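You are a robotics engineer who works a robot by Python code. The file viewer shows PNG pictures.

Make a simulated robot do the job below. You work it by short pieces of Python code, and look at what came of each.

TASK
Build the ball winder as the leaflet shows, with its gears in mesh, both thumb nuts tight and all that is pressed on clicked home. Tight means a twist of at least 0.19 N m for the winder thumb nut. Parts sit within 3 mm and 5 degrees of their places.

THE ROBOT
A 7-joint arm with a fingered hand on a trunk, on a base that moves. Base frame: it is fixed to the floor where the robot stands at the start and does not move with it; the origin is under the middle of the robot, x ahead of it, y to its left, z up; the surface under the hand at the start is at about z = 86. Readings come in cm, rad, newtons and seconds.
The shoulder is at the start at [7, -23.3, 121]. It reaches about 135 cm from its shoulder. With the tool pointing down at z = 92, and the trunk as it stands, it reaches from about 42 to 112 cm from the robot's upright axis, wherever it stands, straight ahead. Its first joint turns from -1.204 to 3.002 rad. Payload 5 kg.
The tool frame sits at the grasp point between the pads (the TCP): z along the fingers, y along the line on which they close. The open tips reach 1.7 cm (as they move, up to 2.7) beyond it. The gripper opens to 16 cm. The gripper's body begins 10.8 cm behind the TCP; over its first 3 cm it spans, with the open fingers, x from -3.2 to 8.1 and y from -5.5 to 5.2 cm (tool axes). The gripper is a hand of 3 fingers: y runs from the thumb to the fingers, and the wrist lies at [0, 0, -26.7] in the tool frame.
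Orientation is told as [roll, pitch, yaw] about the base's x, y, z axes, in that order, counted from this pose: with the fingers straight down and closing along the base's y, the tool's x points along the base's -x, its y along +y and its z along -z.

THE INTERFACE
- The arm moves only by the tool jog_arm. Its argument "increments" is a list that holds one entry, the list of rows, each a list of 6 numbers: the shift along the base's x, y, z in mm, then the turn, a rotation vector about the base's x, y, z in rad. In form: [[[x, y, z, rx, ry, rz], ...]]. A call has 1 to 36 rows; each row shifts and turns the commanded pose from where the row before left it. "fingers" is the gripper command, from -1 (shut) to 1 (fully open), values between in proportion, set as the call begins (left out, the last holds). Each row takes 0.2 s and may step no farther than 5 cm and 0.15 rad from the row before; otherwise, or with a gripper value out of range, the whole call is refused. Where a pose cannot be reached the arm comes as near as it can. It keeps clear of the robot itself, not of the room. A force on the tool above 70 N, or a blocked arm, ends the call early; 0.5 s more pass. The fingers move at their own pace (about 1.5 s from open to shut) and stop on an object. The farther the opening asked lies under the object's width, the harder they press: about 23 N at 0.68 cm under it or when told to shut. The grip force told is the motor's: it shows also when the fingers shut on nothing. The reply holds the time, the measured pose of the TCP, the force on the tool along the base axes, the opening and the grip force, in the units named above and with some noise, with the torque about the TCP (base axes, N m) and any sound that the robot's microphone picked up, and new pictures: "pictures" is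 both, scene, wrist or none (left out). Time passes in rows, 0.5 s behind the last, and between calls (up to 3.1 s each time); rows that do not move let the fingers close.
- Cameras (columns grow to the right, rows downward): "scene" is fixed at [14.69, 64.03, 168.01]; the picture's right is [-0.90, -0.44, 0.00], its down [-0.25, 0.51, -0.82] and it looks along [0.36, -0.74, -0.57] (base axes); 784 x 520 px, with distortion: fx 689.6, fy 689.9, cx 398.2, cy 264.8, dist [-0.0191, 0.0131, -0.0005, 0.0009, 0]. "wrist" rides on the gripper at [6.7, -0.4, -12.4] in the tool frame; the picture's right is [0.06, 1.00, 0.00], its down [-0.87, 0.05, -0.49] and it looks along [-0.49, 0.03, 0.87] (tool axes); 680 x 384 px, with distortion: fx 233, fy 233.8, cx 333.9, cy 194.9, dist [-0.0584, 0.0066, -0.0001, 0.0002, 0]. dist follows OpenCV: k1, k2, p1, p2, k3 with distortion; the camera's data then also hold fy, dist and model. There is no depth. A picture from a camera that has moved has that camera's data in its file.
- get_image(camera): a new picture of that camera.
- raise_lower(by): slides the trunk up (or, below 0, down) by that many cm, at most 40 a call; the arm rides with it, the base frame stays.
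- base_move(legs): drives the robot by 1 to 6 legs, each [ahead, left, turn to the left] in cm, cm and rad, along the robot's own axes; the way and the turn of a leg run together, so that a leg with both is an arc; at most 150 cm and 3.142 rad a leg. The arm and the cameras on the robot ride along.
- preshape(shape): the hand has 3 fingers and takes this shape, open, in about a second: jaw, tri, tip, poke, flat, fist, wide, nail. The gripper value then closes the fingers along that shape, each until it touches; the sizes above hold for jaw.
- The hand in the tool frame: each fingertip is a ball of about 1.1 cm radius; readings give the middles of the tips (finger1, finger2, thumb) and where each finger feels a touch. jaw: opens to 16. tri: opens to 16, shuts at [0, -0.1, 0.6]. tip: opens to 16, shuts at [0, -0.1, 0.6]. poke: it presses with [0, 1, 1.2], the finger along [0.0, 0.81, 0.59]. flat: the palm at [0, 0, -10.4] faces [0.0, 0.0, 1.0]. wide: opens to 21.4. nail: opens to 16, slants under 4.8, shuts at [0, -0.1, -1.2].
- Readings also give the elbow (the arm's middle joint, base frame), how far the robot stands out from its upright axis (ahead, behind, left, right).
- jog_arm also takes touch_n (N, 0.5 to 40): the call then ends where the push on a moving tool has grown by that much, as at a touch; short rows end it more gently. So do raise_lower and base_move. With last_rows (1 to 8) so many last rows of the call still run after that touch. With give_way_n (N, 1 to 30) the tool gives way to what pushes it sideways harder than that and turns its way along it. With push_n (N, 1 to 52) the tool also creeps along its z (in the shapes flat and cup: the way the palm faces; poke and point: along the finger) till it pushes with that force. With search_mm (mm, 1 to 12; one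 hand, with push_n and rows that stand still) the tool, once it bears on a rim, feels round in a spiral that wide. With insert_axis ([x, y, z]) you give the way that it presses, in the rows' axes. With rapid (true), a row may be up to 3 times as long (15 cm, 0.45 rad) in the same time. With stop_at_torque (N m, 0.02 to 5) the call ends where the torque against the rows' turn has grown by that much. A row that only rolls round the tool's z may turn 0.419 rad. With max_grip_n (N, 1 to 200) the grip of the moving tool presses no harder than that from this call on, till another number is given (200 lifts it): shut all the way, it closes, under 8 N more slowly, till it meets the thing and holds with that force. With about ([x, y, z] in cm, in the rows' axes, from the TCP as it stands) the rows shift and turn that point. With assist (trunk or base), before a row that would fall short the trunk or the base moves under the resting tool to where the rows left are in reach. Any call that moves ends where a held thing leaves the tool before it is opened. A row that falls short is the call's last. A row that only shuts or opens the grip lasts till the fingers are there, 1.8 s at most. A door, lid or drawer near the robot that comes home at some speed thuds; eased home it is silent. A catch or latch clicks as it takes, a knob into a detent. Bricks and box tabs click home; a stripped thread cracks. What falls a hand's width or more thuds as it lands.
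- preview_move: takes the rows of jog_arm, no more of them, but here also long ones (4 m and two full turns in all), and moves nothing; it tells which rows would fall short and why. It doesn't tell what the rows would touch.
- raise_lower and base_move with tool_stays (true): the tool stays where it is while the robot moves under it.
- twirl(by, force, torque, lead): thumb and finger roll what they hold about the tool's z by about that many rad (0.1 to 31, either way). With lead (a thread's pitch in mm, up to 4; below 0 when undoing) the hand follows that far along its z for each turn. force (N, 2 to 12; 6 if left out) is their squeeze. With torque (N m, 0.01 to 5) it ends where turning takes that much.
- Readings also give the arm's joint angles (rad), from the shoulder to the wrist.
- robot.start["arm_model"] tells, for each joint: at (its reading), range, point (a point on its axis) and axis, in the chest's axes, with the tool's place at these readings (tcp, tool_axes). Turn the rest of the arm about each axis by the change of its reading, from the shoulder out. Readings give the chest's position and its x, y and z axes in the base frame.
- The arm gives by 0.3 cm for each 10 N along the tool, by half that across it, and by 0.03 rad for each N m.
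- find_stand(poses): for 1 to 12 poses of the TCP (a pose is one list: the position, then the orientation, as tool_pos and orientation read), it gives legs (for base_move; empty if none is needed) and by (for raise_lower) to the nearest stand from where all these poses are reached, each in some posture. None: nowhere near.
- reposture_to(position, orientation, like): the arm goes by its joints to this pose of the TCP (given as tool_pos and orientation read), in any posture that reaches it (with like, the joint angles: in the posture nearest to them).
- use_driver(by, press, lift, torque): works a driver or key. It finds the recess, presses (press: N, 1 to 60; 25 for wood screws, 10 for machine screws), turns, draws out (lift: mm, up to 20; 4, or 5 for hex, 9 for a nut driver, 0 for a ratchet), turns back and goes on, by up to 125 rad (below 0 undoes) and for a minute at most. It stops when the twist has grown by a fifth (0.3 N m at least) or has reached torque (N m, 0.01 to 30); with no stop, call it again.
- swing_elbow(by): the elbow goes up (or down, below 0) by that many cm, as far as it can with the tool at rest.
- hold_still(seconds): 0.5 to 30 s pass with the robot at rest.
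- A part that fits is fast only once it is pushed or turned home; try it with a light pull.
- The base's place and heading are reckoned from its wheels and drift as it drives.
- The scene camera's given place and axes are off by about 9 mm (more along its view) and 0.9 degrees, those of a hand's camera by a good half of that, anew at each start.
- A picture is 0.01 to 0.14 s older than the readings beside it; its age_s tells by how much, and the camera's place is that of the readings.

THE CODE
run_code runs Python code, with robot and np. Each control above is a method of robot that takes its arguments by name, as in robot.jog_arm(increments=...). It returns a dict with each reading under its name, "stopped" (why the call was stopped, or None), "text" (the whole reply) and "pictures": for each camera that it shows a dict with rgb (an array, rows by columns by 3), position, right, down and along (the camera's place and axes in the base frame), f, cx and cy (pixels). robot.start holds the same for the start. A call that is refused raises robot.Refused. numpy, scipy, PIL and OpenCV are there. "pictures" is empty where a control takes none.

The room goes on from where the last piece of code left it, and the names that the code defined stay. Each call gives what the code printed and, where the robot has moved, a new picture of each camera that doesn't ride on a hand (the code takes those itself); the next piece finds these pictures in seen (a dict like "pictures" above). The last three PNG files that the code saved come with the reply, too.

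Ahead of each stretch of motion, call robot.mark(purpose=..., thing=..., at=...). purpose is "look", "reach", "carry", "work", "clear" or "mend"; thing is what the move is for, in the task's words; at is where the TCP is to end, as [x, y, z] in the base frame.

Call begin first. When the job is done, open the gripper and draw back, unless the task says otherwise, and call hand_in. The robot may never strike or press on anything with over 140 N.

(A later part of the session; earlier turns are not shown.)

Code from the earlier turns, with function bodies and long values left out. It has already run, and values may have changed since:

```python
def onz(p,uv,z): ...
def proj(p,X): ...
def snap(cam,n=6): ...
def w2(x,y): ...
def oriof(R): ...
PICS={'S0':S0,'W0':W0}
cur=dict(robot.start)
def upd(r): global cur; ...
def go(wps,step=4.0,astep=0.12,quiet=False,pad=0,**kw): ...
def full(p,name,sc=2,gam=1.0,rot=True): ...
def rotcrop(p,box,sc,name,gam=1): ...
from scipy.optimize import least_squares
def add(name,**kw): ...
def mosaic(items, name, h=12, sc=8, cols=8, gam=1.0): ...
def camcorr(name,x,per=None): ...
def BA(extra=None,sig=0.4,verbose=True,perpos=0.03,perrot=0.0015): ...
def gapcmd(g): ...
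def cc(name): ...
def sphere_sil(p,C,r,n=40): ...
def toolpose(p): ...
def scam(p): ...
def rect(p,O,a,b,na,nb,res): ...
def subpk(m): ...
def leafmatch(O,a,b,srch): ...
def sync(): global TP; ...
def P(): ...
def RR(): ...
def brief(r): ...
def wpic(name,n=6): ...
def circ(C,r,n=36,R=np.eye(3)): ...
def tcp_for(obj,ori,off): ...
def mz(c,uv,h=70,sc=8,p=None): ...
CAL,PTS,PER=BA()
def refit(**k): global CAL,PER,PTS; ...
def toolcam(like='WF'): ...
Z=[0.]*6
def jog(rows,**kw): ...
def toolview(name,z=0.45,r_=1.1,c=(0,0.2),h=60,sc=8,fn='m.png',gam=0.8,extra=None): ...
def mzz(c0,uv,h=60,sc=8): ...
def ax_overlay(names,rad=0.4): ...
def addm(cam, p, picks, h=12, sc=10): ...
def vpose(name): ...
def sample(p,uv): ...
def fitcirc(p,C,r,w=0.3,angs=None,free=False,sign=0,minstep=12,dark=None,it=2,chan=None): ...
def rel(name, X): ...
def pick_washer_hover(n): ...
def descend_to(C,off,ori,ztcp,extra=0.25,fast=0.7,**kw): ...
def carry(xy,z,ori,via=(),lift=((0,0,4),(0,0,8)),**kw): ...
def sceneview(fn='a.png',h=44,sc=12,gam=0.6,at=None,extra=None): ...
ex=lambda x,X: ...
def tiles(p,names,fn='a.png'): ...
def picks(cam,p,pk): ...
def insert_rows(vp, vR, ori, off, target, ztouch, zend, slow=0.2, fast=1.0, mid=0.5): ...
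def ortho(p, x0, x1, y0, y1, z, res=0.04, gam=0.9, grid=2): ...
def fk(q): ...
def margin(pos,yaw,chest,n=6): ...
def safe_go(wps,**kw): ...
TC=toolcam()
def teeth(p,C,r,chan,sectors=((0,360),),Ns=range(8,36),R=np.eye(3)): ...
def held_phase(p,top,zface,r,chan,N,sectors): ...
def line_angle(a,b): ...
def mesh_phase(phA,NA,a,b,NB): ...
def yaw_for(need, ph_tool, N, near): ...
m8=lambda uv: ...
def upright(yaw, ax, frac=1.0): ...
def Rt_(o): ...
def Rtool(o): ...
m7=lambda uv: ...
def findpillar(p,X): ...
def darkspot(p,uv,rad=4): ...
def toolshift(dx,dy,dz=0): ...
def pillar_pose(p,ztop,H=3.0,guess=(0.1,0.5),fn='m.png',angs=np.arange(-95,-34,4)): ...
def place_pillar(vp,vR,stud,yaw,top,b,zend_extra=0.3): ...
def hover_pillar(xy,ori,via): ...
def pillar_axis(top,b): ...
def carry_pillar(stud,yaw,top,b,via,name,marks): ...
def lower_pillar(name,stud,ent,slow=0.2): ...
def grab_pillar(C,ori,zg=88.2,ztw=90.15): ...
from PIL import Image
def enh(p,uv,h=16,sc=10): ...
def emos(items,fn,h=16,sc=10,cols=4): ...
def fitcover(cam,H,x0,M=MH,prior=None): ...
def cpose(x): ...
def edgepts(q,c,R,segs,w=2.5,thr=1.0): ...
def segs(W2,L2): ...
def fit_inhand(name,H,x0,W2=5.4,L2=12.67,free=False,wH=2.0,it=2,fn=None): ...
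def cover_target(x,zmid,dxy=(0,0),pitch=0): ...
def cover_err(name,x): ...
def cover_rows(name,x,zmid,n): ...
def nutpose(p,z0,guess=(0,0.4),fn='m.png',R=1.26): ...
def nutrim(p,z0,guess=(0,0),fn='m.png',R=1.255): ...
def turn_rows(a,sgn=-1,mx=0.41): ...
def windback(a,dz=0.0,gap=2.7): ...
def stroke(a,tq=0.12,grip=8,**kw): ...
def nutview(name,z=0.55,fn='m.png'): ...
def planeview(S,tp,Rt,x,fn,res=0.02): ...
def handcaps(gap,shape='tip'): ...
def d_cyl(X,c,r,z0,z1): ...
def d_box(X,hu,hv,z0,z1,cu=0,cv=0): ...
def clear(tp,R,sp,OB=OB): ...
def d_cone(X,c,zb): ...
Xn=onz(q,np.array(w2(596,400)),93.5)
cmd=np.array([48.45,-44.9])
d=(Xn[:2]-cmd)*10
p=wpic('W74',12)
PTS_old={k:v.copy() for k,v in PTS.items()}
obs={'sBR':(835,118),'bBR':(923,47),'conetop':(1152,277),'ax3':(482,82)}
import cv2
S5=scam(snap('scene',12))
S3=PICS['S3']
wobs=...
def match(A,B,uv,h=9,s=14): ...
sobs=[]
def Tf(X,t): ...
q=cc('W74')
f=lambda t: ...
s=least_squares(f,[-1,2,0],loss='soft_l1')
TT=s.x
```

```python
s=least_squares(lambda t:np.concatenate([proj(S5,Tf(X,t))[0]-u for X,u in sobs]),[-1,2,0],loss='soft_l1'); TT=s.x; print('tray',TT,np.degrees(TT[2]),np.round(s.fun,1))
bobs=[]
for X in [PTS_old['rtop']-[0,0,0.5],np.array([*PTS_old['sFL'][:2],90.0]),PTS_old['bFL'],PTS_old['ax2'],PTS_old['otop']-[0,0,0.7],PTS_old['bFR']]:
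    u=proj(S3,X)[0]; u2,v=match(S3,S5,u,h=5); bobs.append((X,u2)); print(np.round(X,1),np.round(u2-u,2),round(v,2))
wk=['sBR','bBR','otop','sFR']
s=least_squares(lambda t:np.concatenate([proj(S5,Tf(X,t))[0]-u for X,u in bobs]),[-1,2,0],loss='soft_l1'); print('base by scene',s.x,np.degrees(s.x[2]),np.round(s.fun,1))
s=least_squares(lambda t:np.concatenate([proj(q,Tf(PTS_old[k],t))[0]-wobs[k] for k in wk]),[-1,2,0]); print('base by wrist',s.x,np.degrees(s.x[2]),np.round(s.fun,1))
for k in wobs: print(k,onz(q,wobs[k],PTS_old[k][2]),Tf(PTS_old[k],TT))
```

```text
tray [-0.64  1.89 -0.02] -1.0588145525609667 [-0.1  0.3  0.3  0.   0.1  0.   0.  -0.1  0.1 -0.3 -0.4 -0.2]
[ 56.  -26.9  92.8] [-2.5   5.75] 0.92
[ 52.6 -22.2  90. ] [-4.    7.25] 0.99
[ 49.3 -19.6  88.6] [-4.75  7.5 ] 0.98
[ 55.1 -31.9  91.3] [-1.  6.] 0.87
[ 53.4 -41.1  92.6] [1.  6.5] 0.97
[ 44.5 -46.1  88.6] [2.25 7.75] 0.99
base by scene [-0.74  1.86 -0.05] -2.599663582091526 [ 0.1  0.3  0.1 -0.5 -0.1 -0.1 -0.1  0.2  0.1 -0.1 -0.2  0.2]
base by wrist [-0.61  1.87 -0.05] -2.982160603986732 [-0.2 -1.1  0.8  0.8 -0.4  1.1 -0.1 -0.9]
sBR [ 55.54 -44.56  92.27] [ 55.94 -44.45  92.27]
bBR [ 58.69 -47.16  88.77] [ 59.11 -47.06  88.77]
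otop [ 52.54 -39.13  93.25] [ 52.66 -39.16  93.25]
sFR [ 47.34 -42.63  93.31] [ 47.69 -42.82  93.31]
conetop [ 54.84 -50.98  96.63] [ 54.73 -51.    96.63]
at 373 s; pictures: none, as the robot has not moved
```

```python
TB=np.array([-0.66,1.87,np.radians(-2.75)])
basek=['ax1','ax2','ax3','ax4','gst','sBL','sFL','sFR','sBR','bBL','bBR','bFL','bFR','otop','rtop']
for k in PTS_old:
    if k in basek: PTS[k]=Tf(PTS_old[k],TB)
    elif not k.startswith('L'): PTS[k]=Tf(PTS_old[k],TT)
St=np.array([PTS[k][:2] for k in ['sBL','sFL','sFR','sBR']]); Cc=St.mean(0)
vv=(St[0]+St[1]-St[2]-St[3]); vv/=np.linalg.norm(vv); uu=np.array([vv[1],-vv[0]]); YB=np.arctan2(uu[1],uu[0]); print(Cc,np.degrees(YB))
OBS2={}
def loc(name,obs,sp=0.12,sr=0.006):
    OBS2[name]=obs
    def f(x):
        q=camcorr(name,CAL,x); return np.r_[np.concatenate([proj(q,PTS[k])[0]-u for k,u in obs.items()])/0.35,x[:3]/sp,x[3:]/sr]
    s=least_squares(f,np.zeros(6),loss='soft_l1'); PER[name]=s.x; q=cc(name)
    print(name,'res',{k:np.round(proj(q,PTS[k])[0]-u,1).tolist() for k,u in obs.items()}); vp,vR=vpose(name); print('pose',vp,oriof(vR)); return vp,vR
def picks(name,p,pk): return loc(name,{k:proj(p,PTS[k])[0]+np.array(d)/10 for k,d in pk.items()})
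loc('W74',{k:wobs[k] for k in wk})
def windback(a,dz=0.0,gap=2.9):
    return jog([[0,0,dz*10,0,0,0]]+turn_rows(a,+1),fingers=gapcmd(gap),max_grip_n=200,stop_at_torque=0.12)
robot.mark(purpose='work',thing='thumb nut',at=[47.3,-42.65,93.95])
r=jog([toolshift(-0.27,-0.14,0.05)],fingers=gapcmd(2.9))
r=jog([Z]+turn_rows(5.3),fingers=-1,max_grip_n=6.5,stop_at_torque=0.1)
nutview('W75');
```

```text
[ 54.08 -32.39] -13.087189515084054
W74 res {'sBR': [-0.1, -1.4], 'bBR': [0.4, 0.6], 'otop': [-0.4, 1.1], 'sFR': [0.1, -0.6]}
pose [ 47.57 -42.63  93.97] [-0.    0.   -2.87]
t 373.5 TP [ 47.1  -42.58  94.08] [-0.007, 0.004, -2.871] read [47.16, -42.66, 94.0] F [-0.3, -0.5, 0.5] T [-0.02, -0.02, 0.01] gap 3.07 grip 5.0 stop None
    fingertips: [[1.58, 2.4, 0.61], [-1.46, 2.4, 0.62], [-0.01, -2.49, 0.41]]
t 378.5 TP [ 47.29 -42.72  94.05] [-0.005, 0.006, -1.891] read [47.31, -42.77, 94.08] F [2.7, -0.6, -0.7] T [0.02, -0.01, 0.03] gap 1.48 grip 6.6 stop None
    fingertips: [[1.44, 1.35, 0.63], [-1.51, 1.33, 0.6], [-0.06, -2.12, 0.4]]
    touch: [[0.88, 0.67, 0.58], [-0.84, 0.72, 0.63], [0.02, -1.22, 0.69]]
at 379 s; pictures: scene, m.png
```

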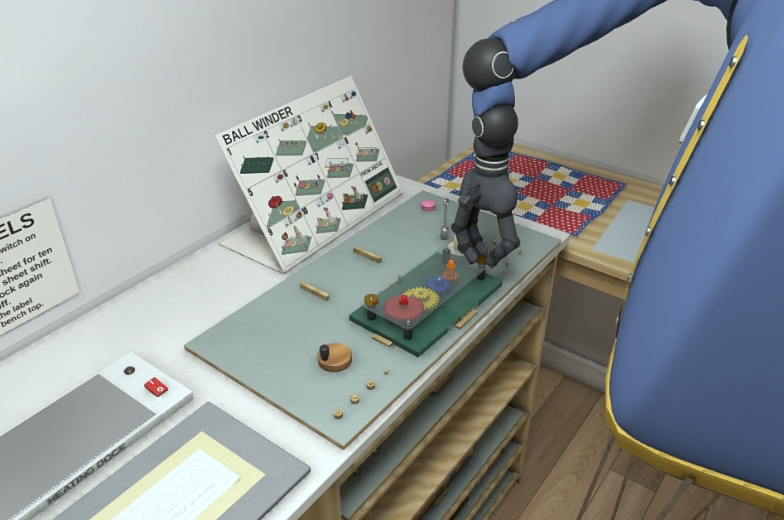

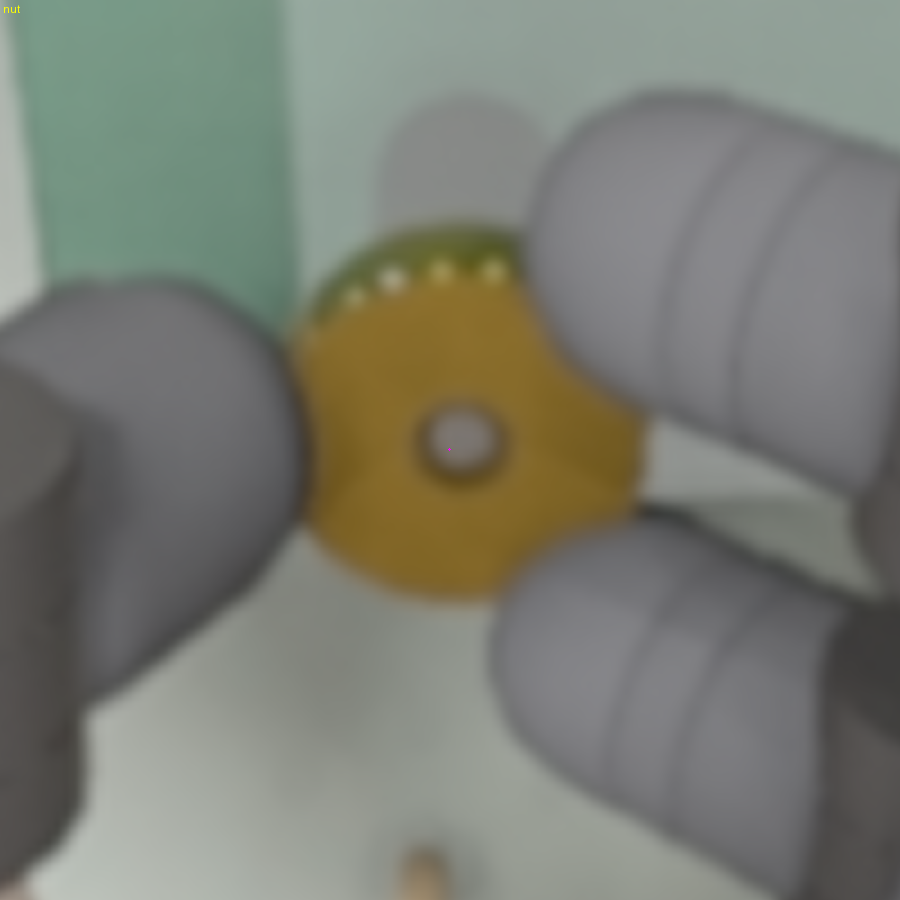

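```python
def cycle(z0,a=5.3,mx=0.41,ztcp=93.97,nm='Wc'):
    r=windback(a); assert r['stopped'] is None and np.linalg.norm(r['contact_force'])<4
    p=wpic(nm,10); C=nutrim(p,z0,fn='a.png'); assert np.hypot(*C[:2])<0.5
    z=(P()[2]+r['tool_pos'][2])/2; dz=np.clip((z-ztcp)*0.6,-0.1,0.06)
    r=jog([toolshift(0.6*C[0],0.6*(C[1]-0.07),dz),Z]+turn_rows(a,mx=mx),fingers=-1,max_grip_n=6.5,stop_at_torque=0.09); return r
for z0 in (0.65,0.7):
    r=cycle(z0)
    if r['stopped']: break
nutview('W76');
```

```text
t 383.2 TP [ 47.21 -42.63  94.14] [-0.003, 0.003, -2.87] read [47.19, -42.81, 93.96] F [0.4, -0.1, 0.0] T [0.0, 0.0, 0.05] gap 2.89 grip 0.1 stop None
    fingertips: [[1.53, 2.49, 0.58], [-1.49, 2.52, 0.58], [0.06, -2.63, 0.46]]
rim [0.08 0.07 0.65] 1.232 34 0.004 z by size 0.88 [-0.05  0.07  0.88]
t 387.9 TP [ 47.38 -42.69  93.92] [-0.007, 0.003, -1.893] read [47.29, -42.68, 93.9] F [-0.1, -3.2, 0.6] T [-0.02, -0.01, -0.02] gap 1.32 grip 6.3 stop None
    fingertips: [[1.58, 1.47, 0.61], [-1.57, 1.43, 0.7], [0.04, -2.19, 0.49]]
    touch: [[0.82, 0.96, 0.61], [-0.97, 0.76, 0.76], [0.13, -1.19, 0.63]]
t 392.5 TP [ 47.28 -42.72  93.95] [-0.008, 0.001, -2.872] read [47.15, -42.83, 93.91] F [0.1, 0.2, 0.0] T [0.02, 0.01, 0.01] gap 2.79 grip 0.1 stop None
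    fingertips: [[1.51, 2.53, 0.68], [-1.51, 2.54, 0.7], [-0.04, -2.69, 0.52]]
rim [0.   0.02 0.7 ] 1.234 34 0.003 z by size 0.91 [-0.11  0.03  0.91]
t 397.4 TP [ 47.21 -42.76  94.06] [-0.007, 0.004, -1.89] read [47.19, -42.76, 93.97] F [0.2, -0.2, 1.5] T [0.03, -0.02, 0.01] gap 1.41 grip 6.4 stop None
    fingertips: [[1.42, 1.33, 0.52], [-1.46, 1.34, 0.55], [0.02, -2.03, 0.41]]
    touch: [[0.91, 0.79, 0.81], [-0.91, 0.65, 0.83], [-0.05, -1.1, 0.73]]
at 397 s; pictures: scene, a.png, m.png
```

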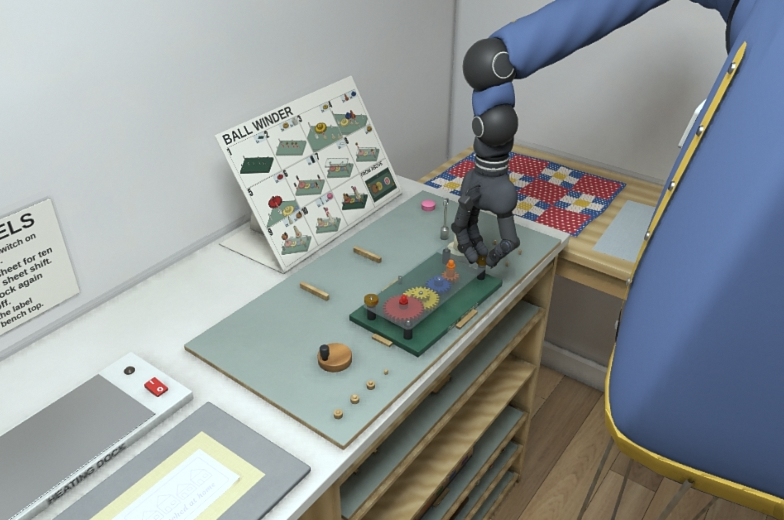

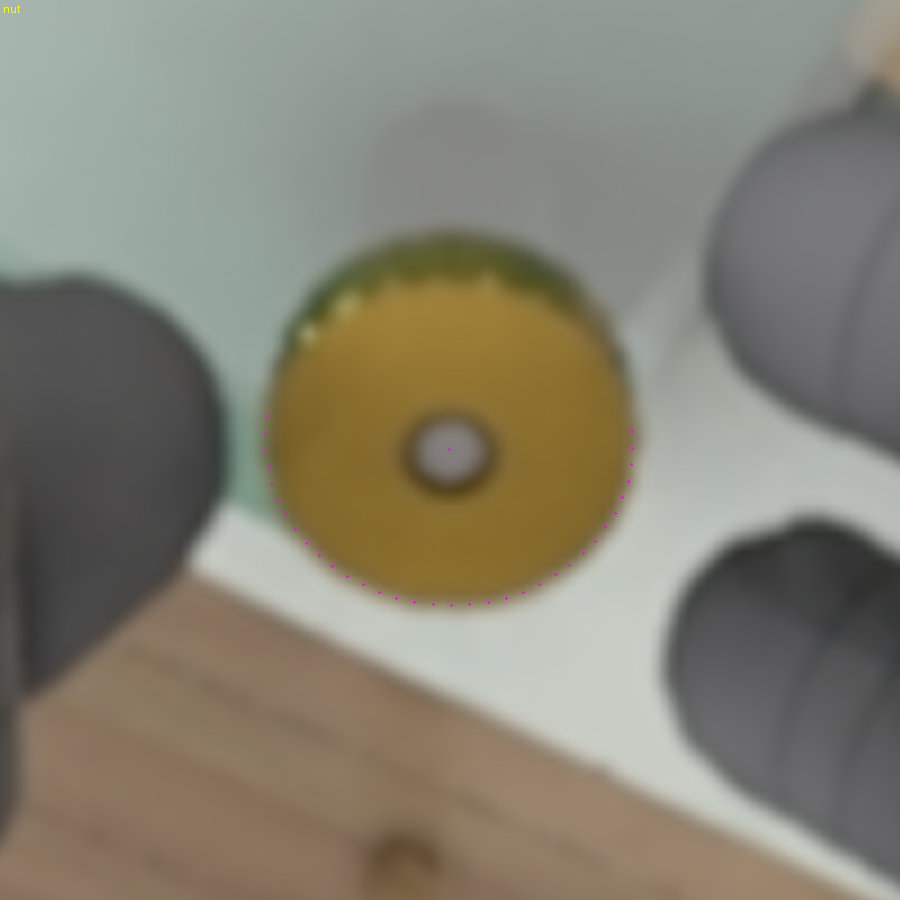

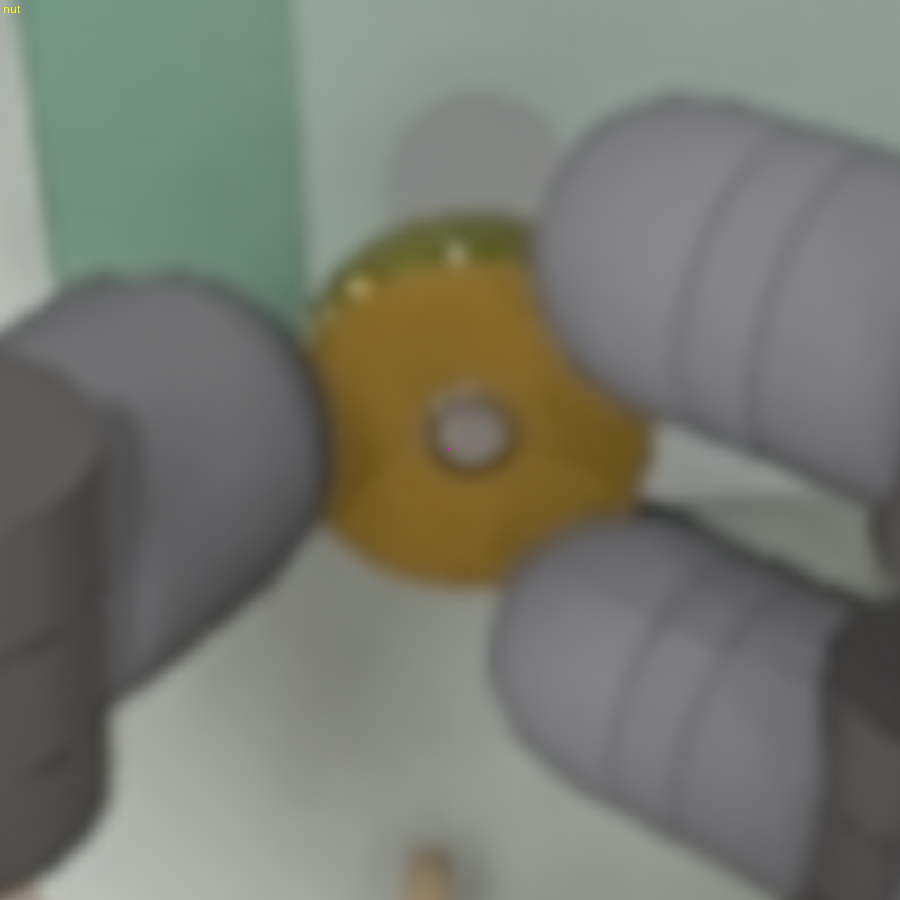

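```python
for z0 in (0.78,0.82):
    r=cycle(z0,mx=0.34,ztcp=93.94)
    if r['stopped']: break
print(cur["joints allow a turn about the tool's z of"])
nutview('W77');
```

```text
t 402.1 TP [ 47.39 -42.58  94.09] [-0.005, 0.003, -2.868] read [47.33, -42.88, 94.06] F [-0.1, -0.5, 0.0] T [0.01, 0.02, 0.01] gap 3.1 grip 0.1 stop None
    fingertips: [[1.45, 2.56, 0.55], [-1.48, 2.53, 0.62], [0.0, -2.57, 0.46]]
rim [-0.04  0.12  0.78] 1.233 34 0.004 z by size 1.01 [-0.17  0.13  1.01]
t 407.4 TP [ 47.35 -42.69  94.02] [-0.004, 0.004, -1.893] read [47.25, -42.89, 94.02] F [2.4, -1.5, 2.0] T [-0.03, -0.01, -0.02] gap 1.52 grip 6.2 stop None
    fingertips: [[1.55, 1.29, 0.67], [-1.5, 1.31, 0.53], [-0.01, -2.17, 0.45]]
    touch: [[0.79, 0.84, 0.8], [-1.04, 0.6, 0.82], [0.08, -1.24, 0.89]]
t 412.0 TP [ 47.27 -42.67  93.94] [-0.008, -0.0, -2.869] read [47.12, -42.77, 93.85] F [-0.7, 0.3, 0.2] T [0.01, 0.0, 0.0] gap 3.0 grip 0.0 stop None
    fingertips: [[1.48, 2.49, 0.61], [-1.49, 2.49, 0.55], [-0.01, -2.62, 0.48]]
rim [0.05 0.09 0.82] 1.229 34 0.003 z by size 1.08 [-0.09  0.1   1.08]
t 416.9 TP [ 47.35 -42.54  94.16] [-0.003, 0.009, -1.891] read [47.17, -42.67, 94.13] F [0.8, 4.7, 6.7] T [0.05, -0.02, 0.06] gap 1.37 grip 4.1 stop None
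    fingertips: [[1.5, 0.92, 0.42], [-1.48, 1.39, 0.6], [0.01, -1.91, 0.42]]
    touch: [[0.88, 0.74, 1.17], [-0.98, 1.06, 1.09], [-0.2, -1.25, 1.07]]
[0.175, -5.76]
at 417 s; pictures: scene, a.png, m.png
```

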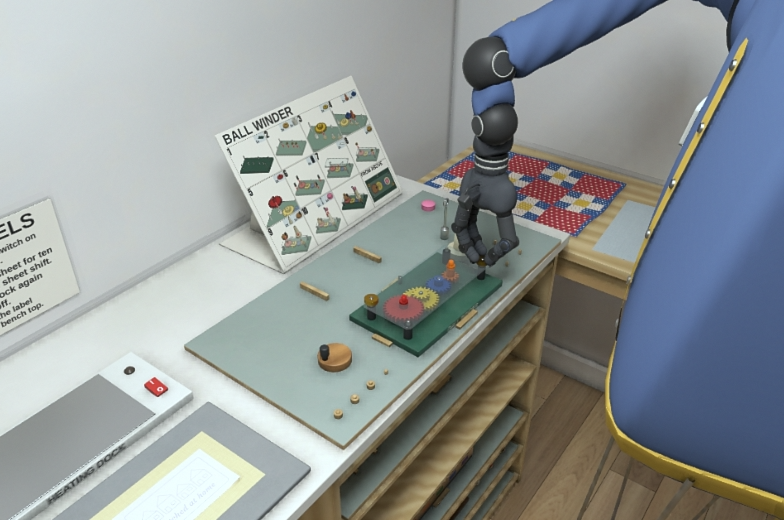

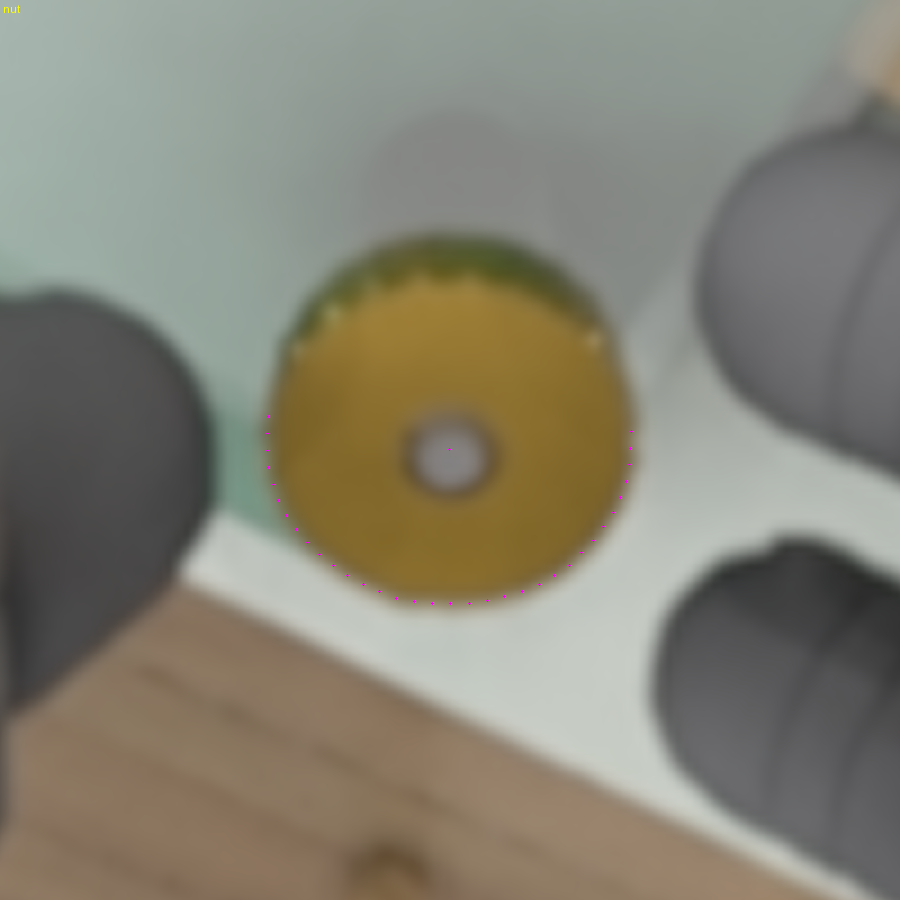

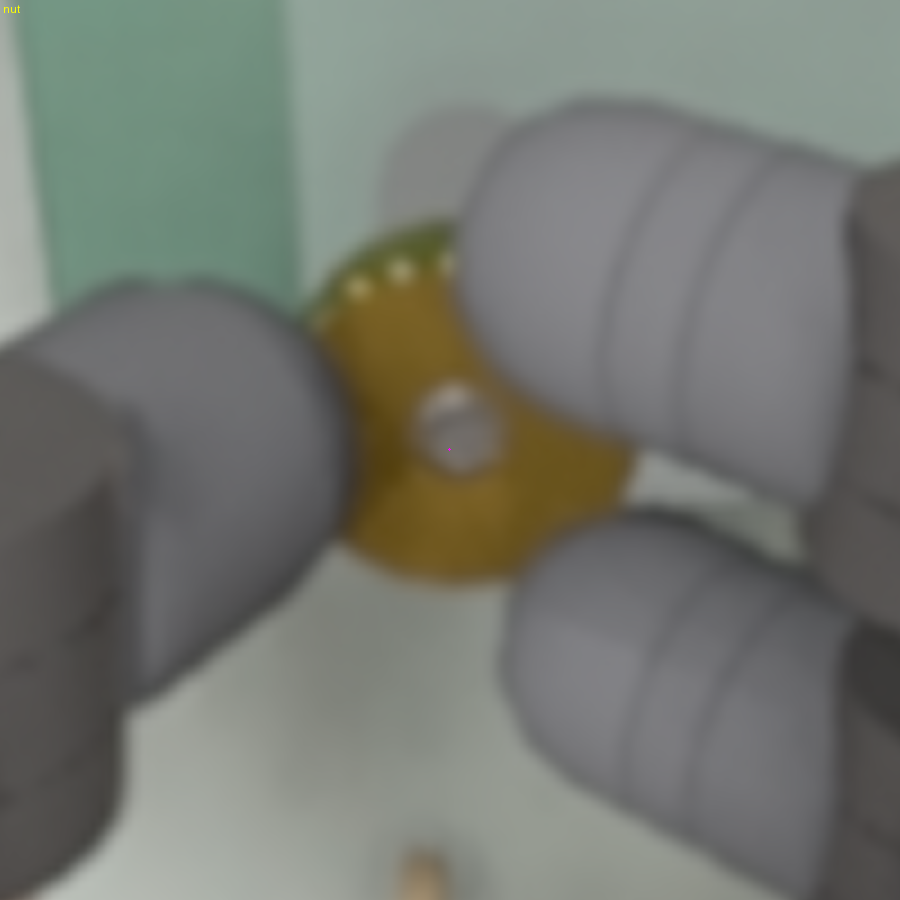

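```python
rows=[Z,[0,0,8,0,0,0.08],[0,0,8,0,0,0.14]]+turn_rows(2.98,+1)
r=jog(rows,fingers=gapcmd(3.0),max_grip_n=200,stop_at_torque=0.15); assert r['stopped'] is None
r=upd(robot.preshape(shape='nail')); brief(r)
r=jog([Z,[0,0,-9,0,0,0],[0,0,-9,0,0,0]],fingers=gapcmd(2.7))
p=wpic('W78',12); C=nutrim(p,P()[2]-93.12)
tiles(p,['sBR','otop','bBR','bFR','ax3','ax2','gst','sFR'])
```

```text
t 421.7 TP [ 47.43 -42.71  95.62] [0.0, 0.003, 1.308] read [47.2, -42.73, 95.53] F [-0.1, -0.5, 0.5] T [0.02, 0.03, 0.03] gap 3.01 grip 0.1 stop None
    fingertips: [[1.45, 2.52, 0.63], [-1.48, 2.48, 0.56], [-0.01, -2.67, 0.53]]
t 422.6 TP [ 47.29 -42.71  95.44] [0.003, 0.003, 1.305] read [47.2, -42.74, 95.53] F [-0.3, 1.4, 0.2] T [0.0, -0.04, -0.02] gap 15.9 grip 0.1 stop None
    fingertips: [[1.5, 8.76, 0.75], [-1.49, 8.85, 0.69], [-0.05, -8.93, 0.62]]
t 426.1 TP [ 47.29 -42.73  93.79] [-0.001, 0.006, 1.31] read [47.16, -42.7, 93.67] F [-1.3, -0.2, 0.2] T [-0.02, -0.01, -0.02] gap 2.87 grip 0.1 stop None
    fingertips: [[1.5, 2.37, -1.18], [-1.47, 2.44, -1.25], [-0.01, -2.55, -1.25]]
rim [-0.03  0.26  0.67] 1.566 10 0.006 z by size -1.79 [ 1.3   0.14 -1.79]
['sBR', 'otop', 'bBR', 'bFR', 'ax3', 'ax2', 'gst', 'sFR']
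at 426 s; pictures: scene, m.png, a.png
```

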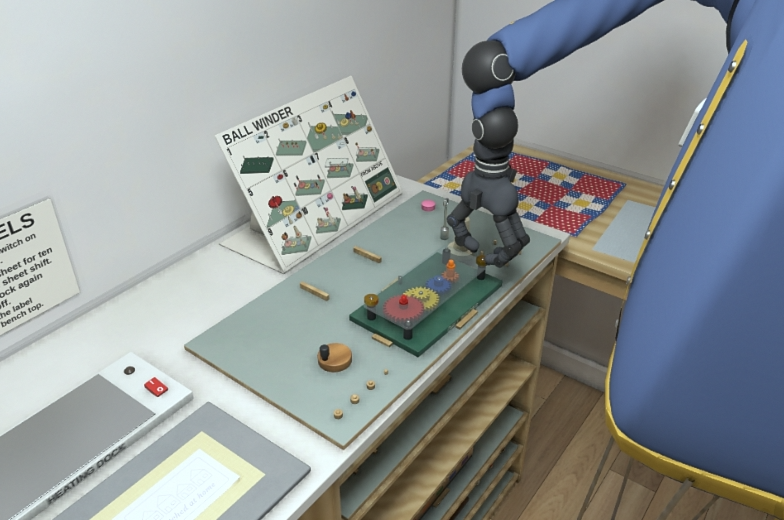

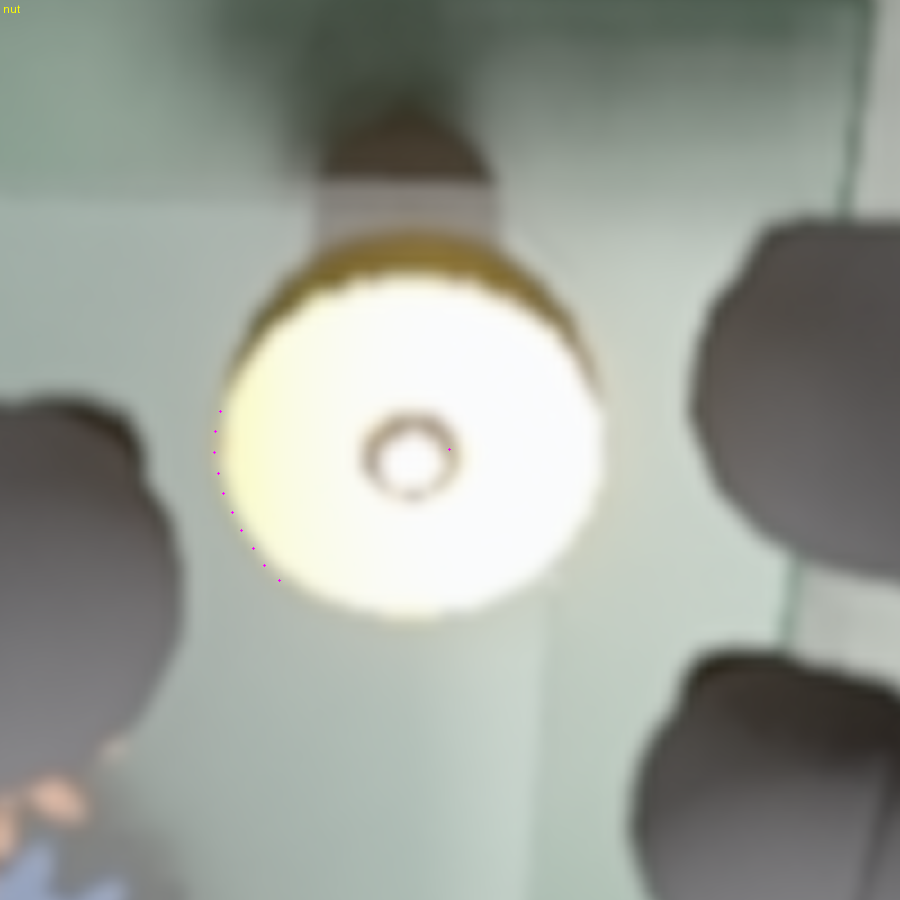

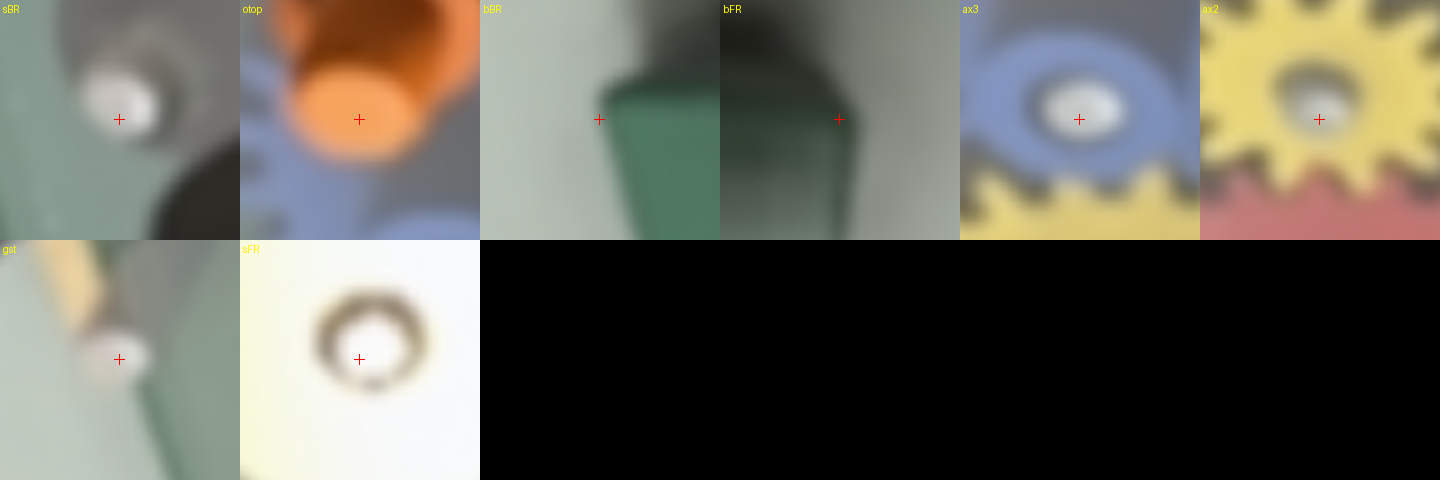

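```python
vp,vR=picks('W78',p,{'sBR':(1,-14),'otop':(-4,-5),'bBR':(3,-22),'bFR':(18,-5),'ax3':(2,-9),'ax2':(-1,-10),'gst':(-4,-2),'sFR':(14,-11)})
q=dict(TC); tip=onz(q,OBS2['W78']['sFR'],vp[2]-93.3); print('stud in tool',tip)
d=vR@np.array([tip[0],tip[1]-0.12,0])*10; dz=(vp[2]-91.95)*10
r=jog([[d[0],d[1],-dz*0.4,0,0,0],[0,0,-dz*0.3,0,0,0],[0,0,-dz*0.2,0,0,0],[0,0,-dz*0.1,0,0,0]],touch_n=2.5)
p=nutview('W79',z=-1.2); tiles(p,['sBR','otop','bBR','bFR','ax3','ax2','gst','sFR'])
```

```text
W78 res {'sBR': [0.1, -0.2], 'otop': [0.7, -0.2], 'bBR': [-0.1, 0.1], 'bFR': [-0.2, -0.2], 'ax3': [-0.1, 0.3], 'ax2': [-0.0, 0.6], 'gst': [0.1, -0.7], 'sFR': [-0.1, 0.3]}
pose [ 47.38 -42.66  93.72] [-0.    0.    1.32]
stud in tool [-0.01  0.01  0.42]
t 427.5 TP [ 47.48 -42.66  92.  ] [-0.002, 0.005, 1.309] read [47.29, -42.79, 91.95] F [-0.5, 0.3, -0.3] T [0.02, 0.04, 0.0] gap 2.87 grip 0.0 stop None
    fingertips: [[1.5, 2.37, -1.18], [-1.47, 2.44, -1.25], [-0.01, -2.55, -1.25]]
['sBR', 'otop', 'bBR', 'bFR', 'ax3', 'ax2', 'gst', 'sFR']
at 428 s; pictures: scene, m.png, a.png
```

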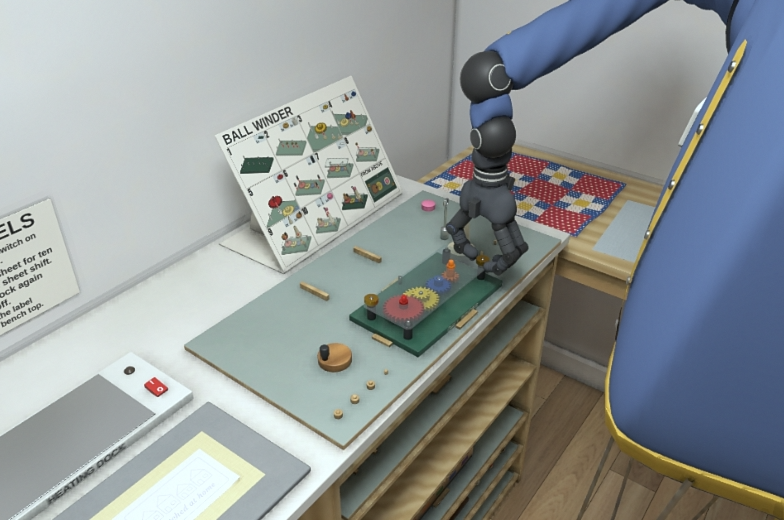

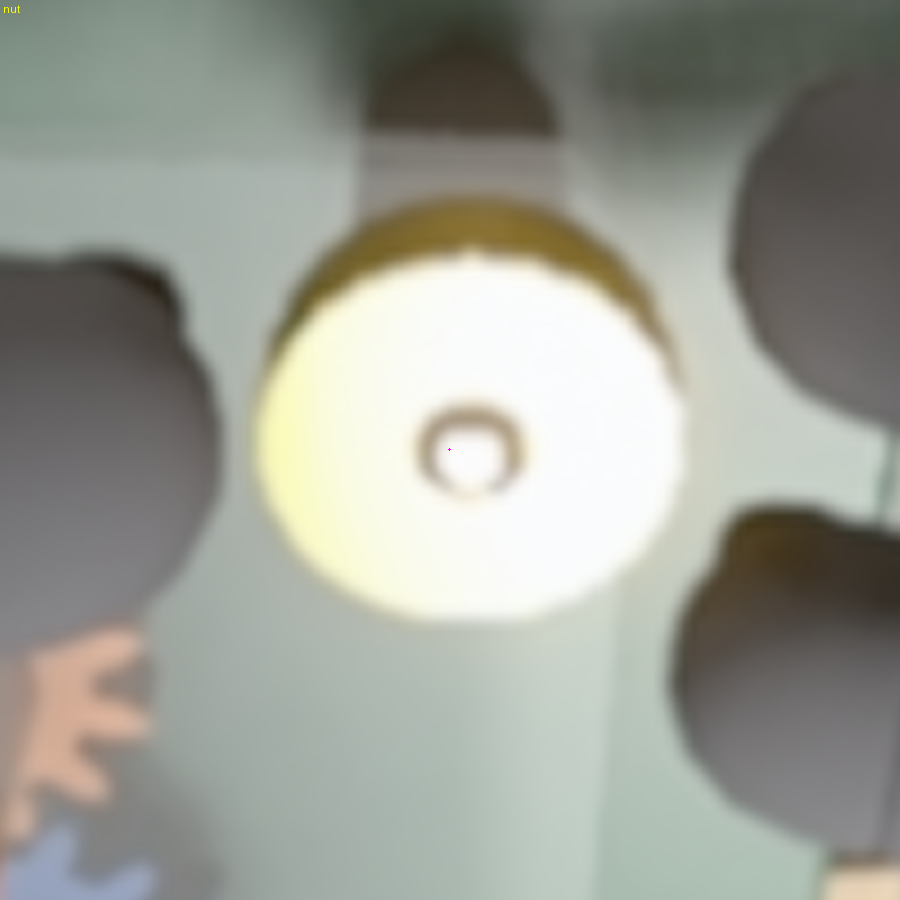

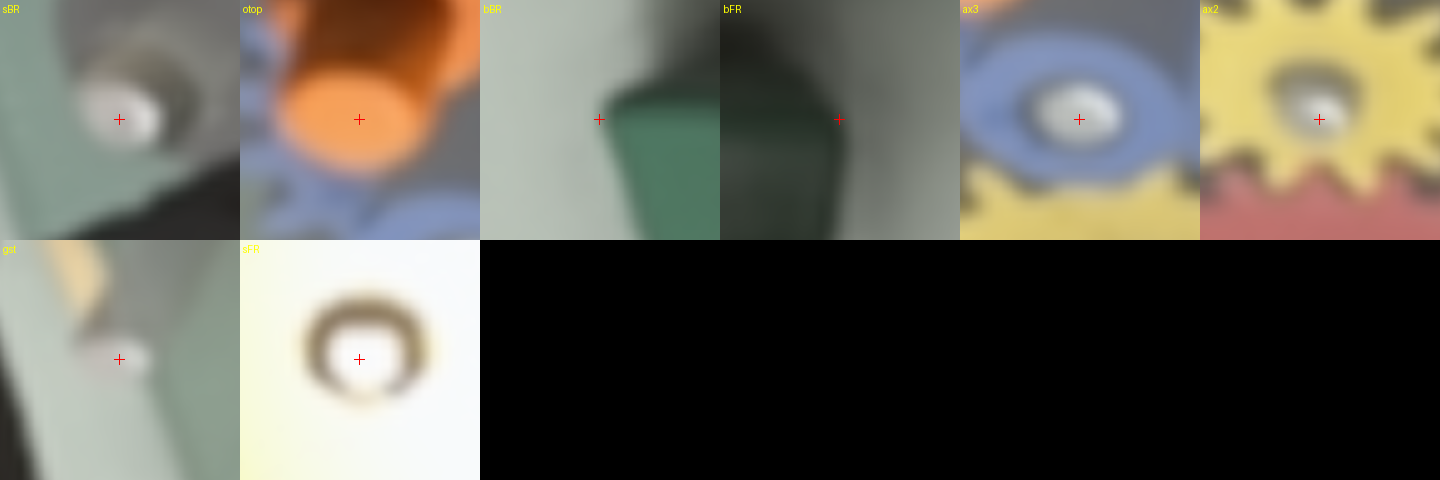

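```python
r=jog([[0,0,-0.3,0,0,0],Z],fingers=-1,max_grip_n=18)
r=jog([[0,0,0,0,0,-0.07]]*20,stop_at_torque=0.30)
print(r['text'][:120]); nutview('W80',z=-1.2);
```

```text
t 429.2 TP [ 47.58 -42.84  92.04] [-0.001, 0.004, 1.309] read [47.46, -42.78, 91.97] F [1.6, 0.6, -1.3] T [-0.04, -0.04, -0.02] gap 1.32 grip 14.3 stop None
    fingertips: [[1.49, 1.48, -1.2], [-1.46, 1.5, -1.18], [0.03, -2.0, -1.35]]
    touch: [[0.88, 0.86, -1.04], [-0.83, 0.96, -1.2], [-0.03, -1.15, -1.23]]
t 436.5 TP [ 47.36 -42.87  92.13] [-0.011, 0.0, 0.099] read [47.14, -42.99, 92.01] F [-2.9, -3.1, 1.5] T [-0.11, -0.09, 0.2] gap 0.92 grip 17.7 stop stopped in row 18: the torque grew by the amount asked; the commanded pose is now the measured one
    fingertips: [[1.5, 1.21, -1.27], [-1.46, 1.5, -1.18], [0.06, -1.93, -1.43]]
    touch: [[0.85, 0.68, -0.88], [-0.95, 0.94, -1.12], [0.06, -0.95, -0.99]]
    stopped in row 18: the torque grew by the amount asked; the commanded pose is now the measured one
clock: 436.5
tool_pos: [47.14, -42.99, 92.01]
orientation: [-0.008, 0.002, 0.099]
contact_force: [-2.9, -3.1, 1.5]
torqu
at 436 s; pictures: scene, m.png
```

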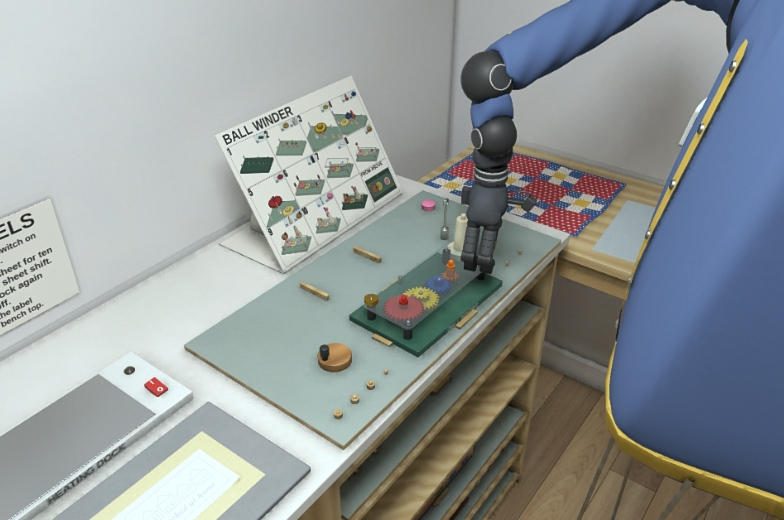

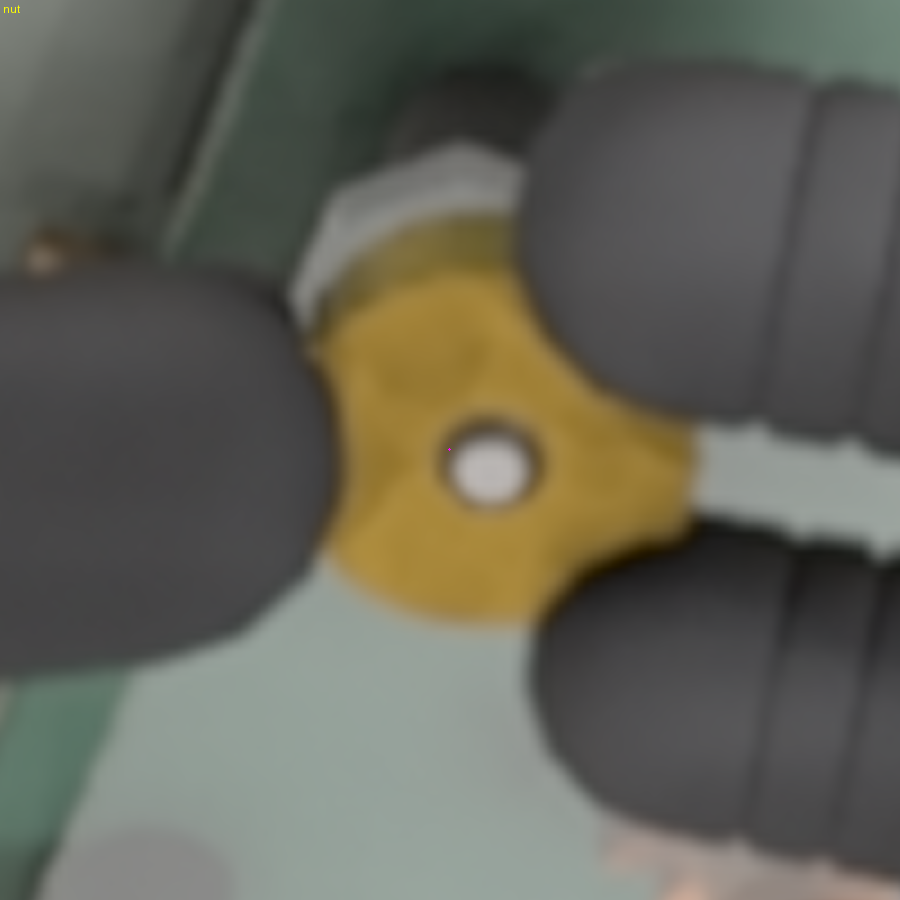

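```python
robot.mark(purpose='clear',thing='thumb nut',at=[47.3,-42.8,95.0])
r=jog([Z,[0,0,10,0,0,0]],fingers=gapcmd(2.8),max_grip_n=200)
OF=[0,0,np.radians(72)]; g=tcp_for([*PTS['sBL'][:2],91.95],OF,[0,0.12,0]); p0=P()
robot.mark(purpose='reach',thing='thumb nut',at=[float(v) for v in g])
safe_go([(p0+[0.5,0.8,2.3],[0,0,np.radians(10)]),(g+[-1.2,-2,3.5],OF),(g+[0,0,1.9],OF)],astep=0.14)
p=nutview('W81',z=0.7); tiles(p,['sBL','sFL','rtop','ax2','ax3','gst','bBL','bFL','knob'])
```

```text
t 438.7 TP [ 47.26 -42.93  92.94] [-0.007, 0.001, 0.099] read [47.17, -42.85, 92.83] F [0.0, -0.6, 0.4] T [-0.02, -0.01, -0.04] gap 2.91 grip 0.1 stop None
    fingertips: [[1.45, 2.45, -1.15], [-1.47, 2.53, -1.13], [-0.02, -2.58, -1.3]]
t 441.3 TP [ 60.97 -22.22  93.8 ] [0.003, 0.002, 1.252] read [60.72, -22.26, 93.94] F [0.7, 1.1, -0.6] T [-0.02, -0.04, 0.01] gap 2.91 grip 0.1 stop None
    fingertips: [[1.45, 2.45, -1.15], [-1.47, 2.53, -1.13], [-0.02, -2.58, -1.3]]
['sBL', 'sFL', 'rtop', 'ax2', 'bBL', 'bFL', 'knob']
at 441 s; pictures: scene, m.png, a.png
```

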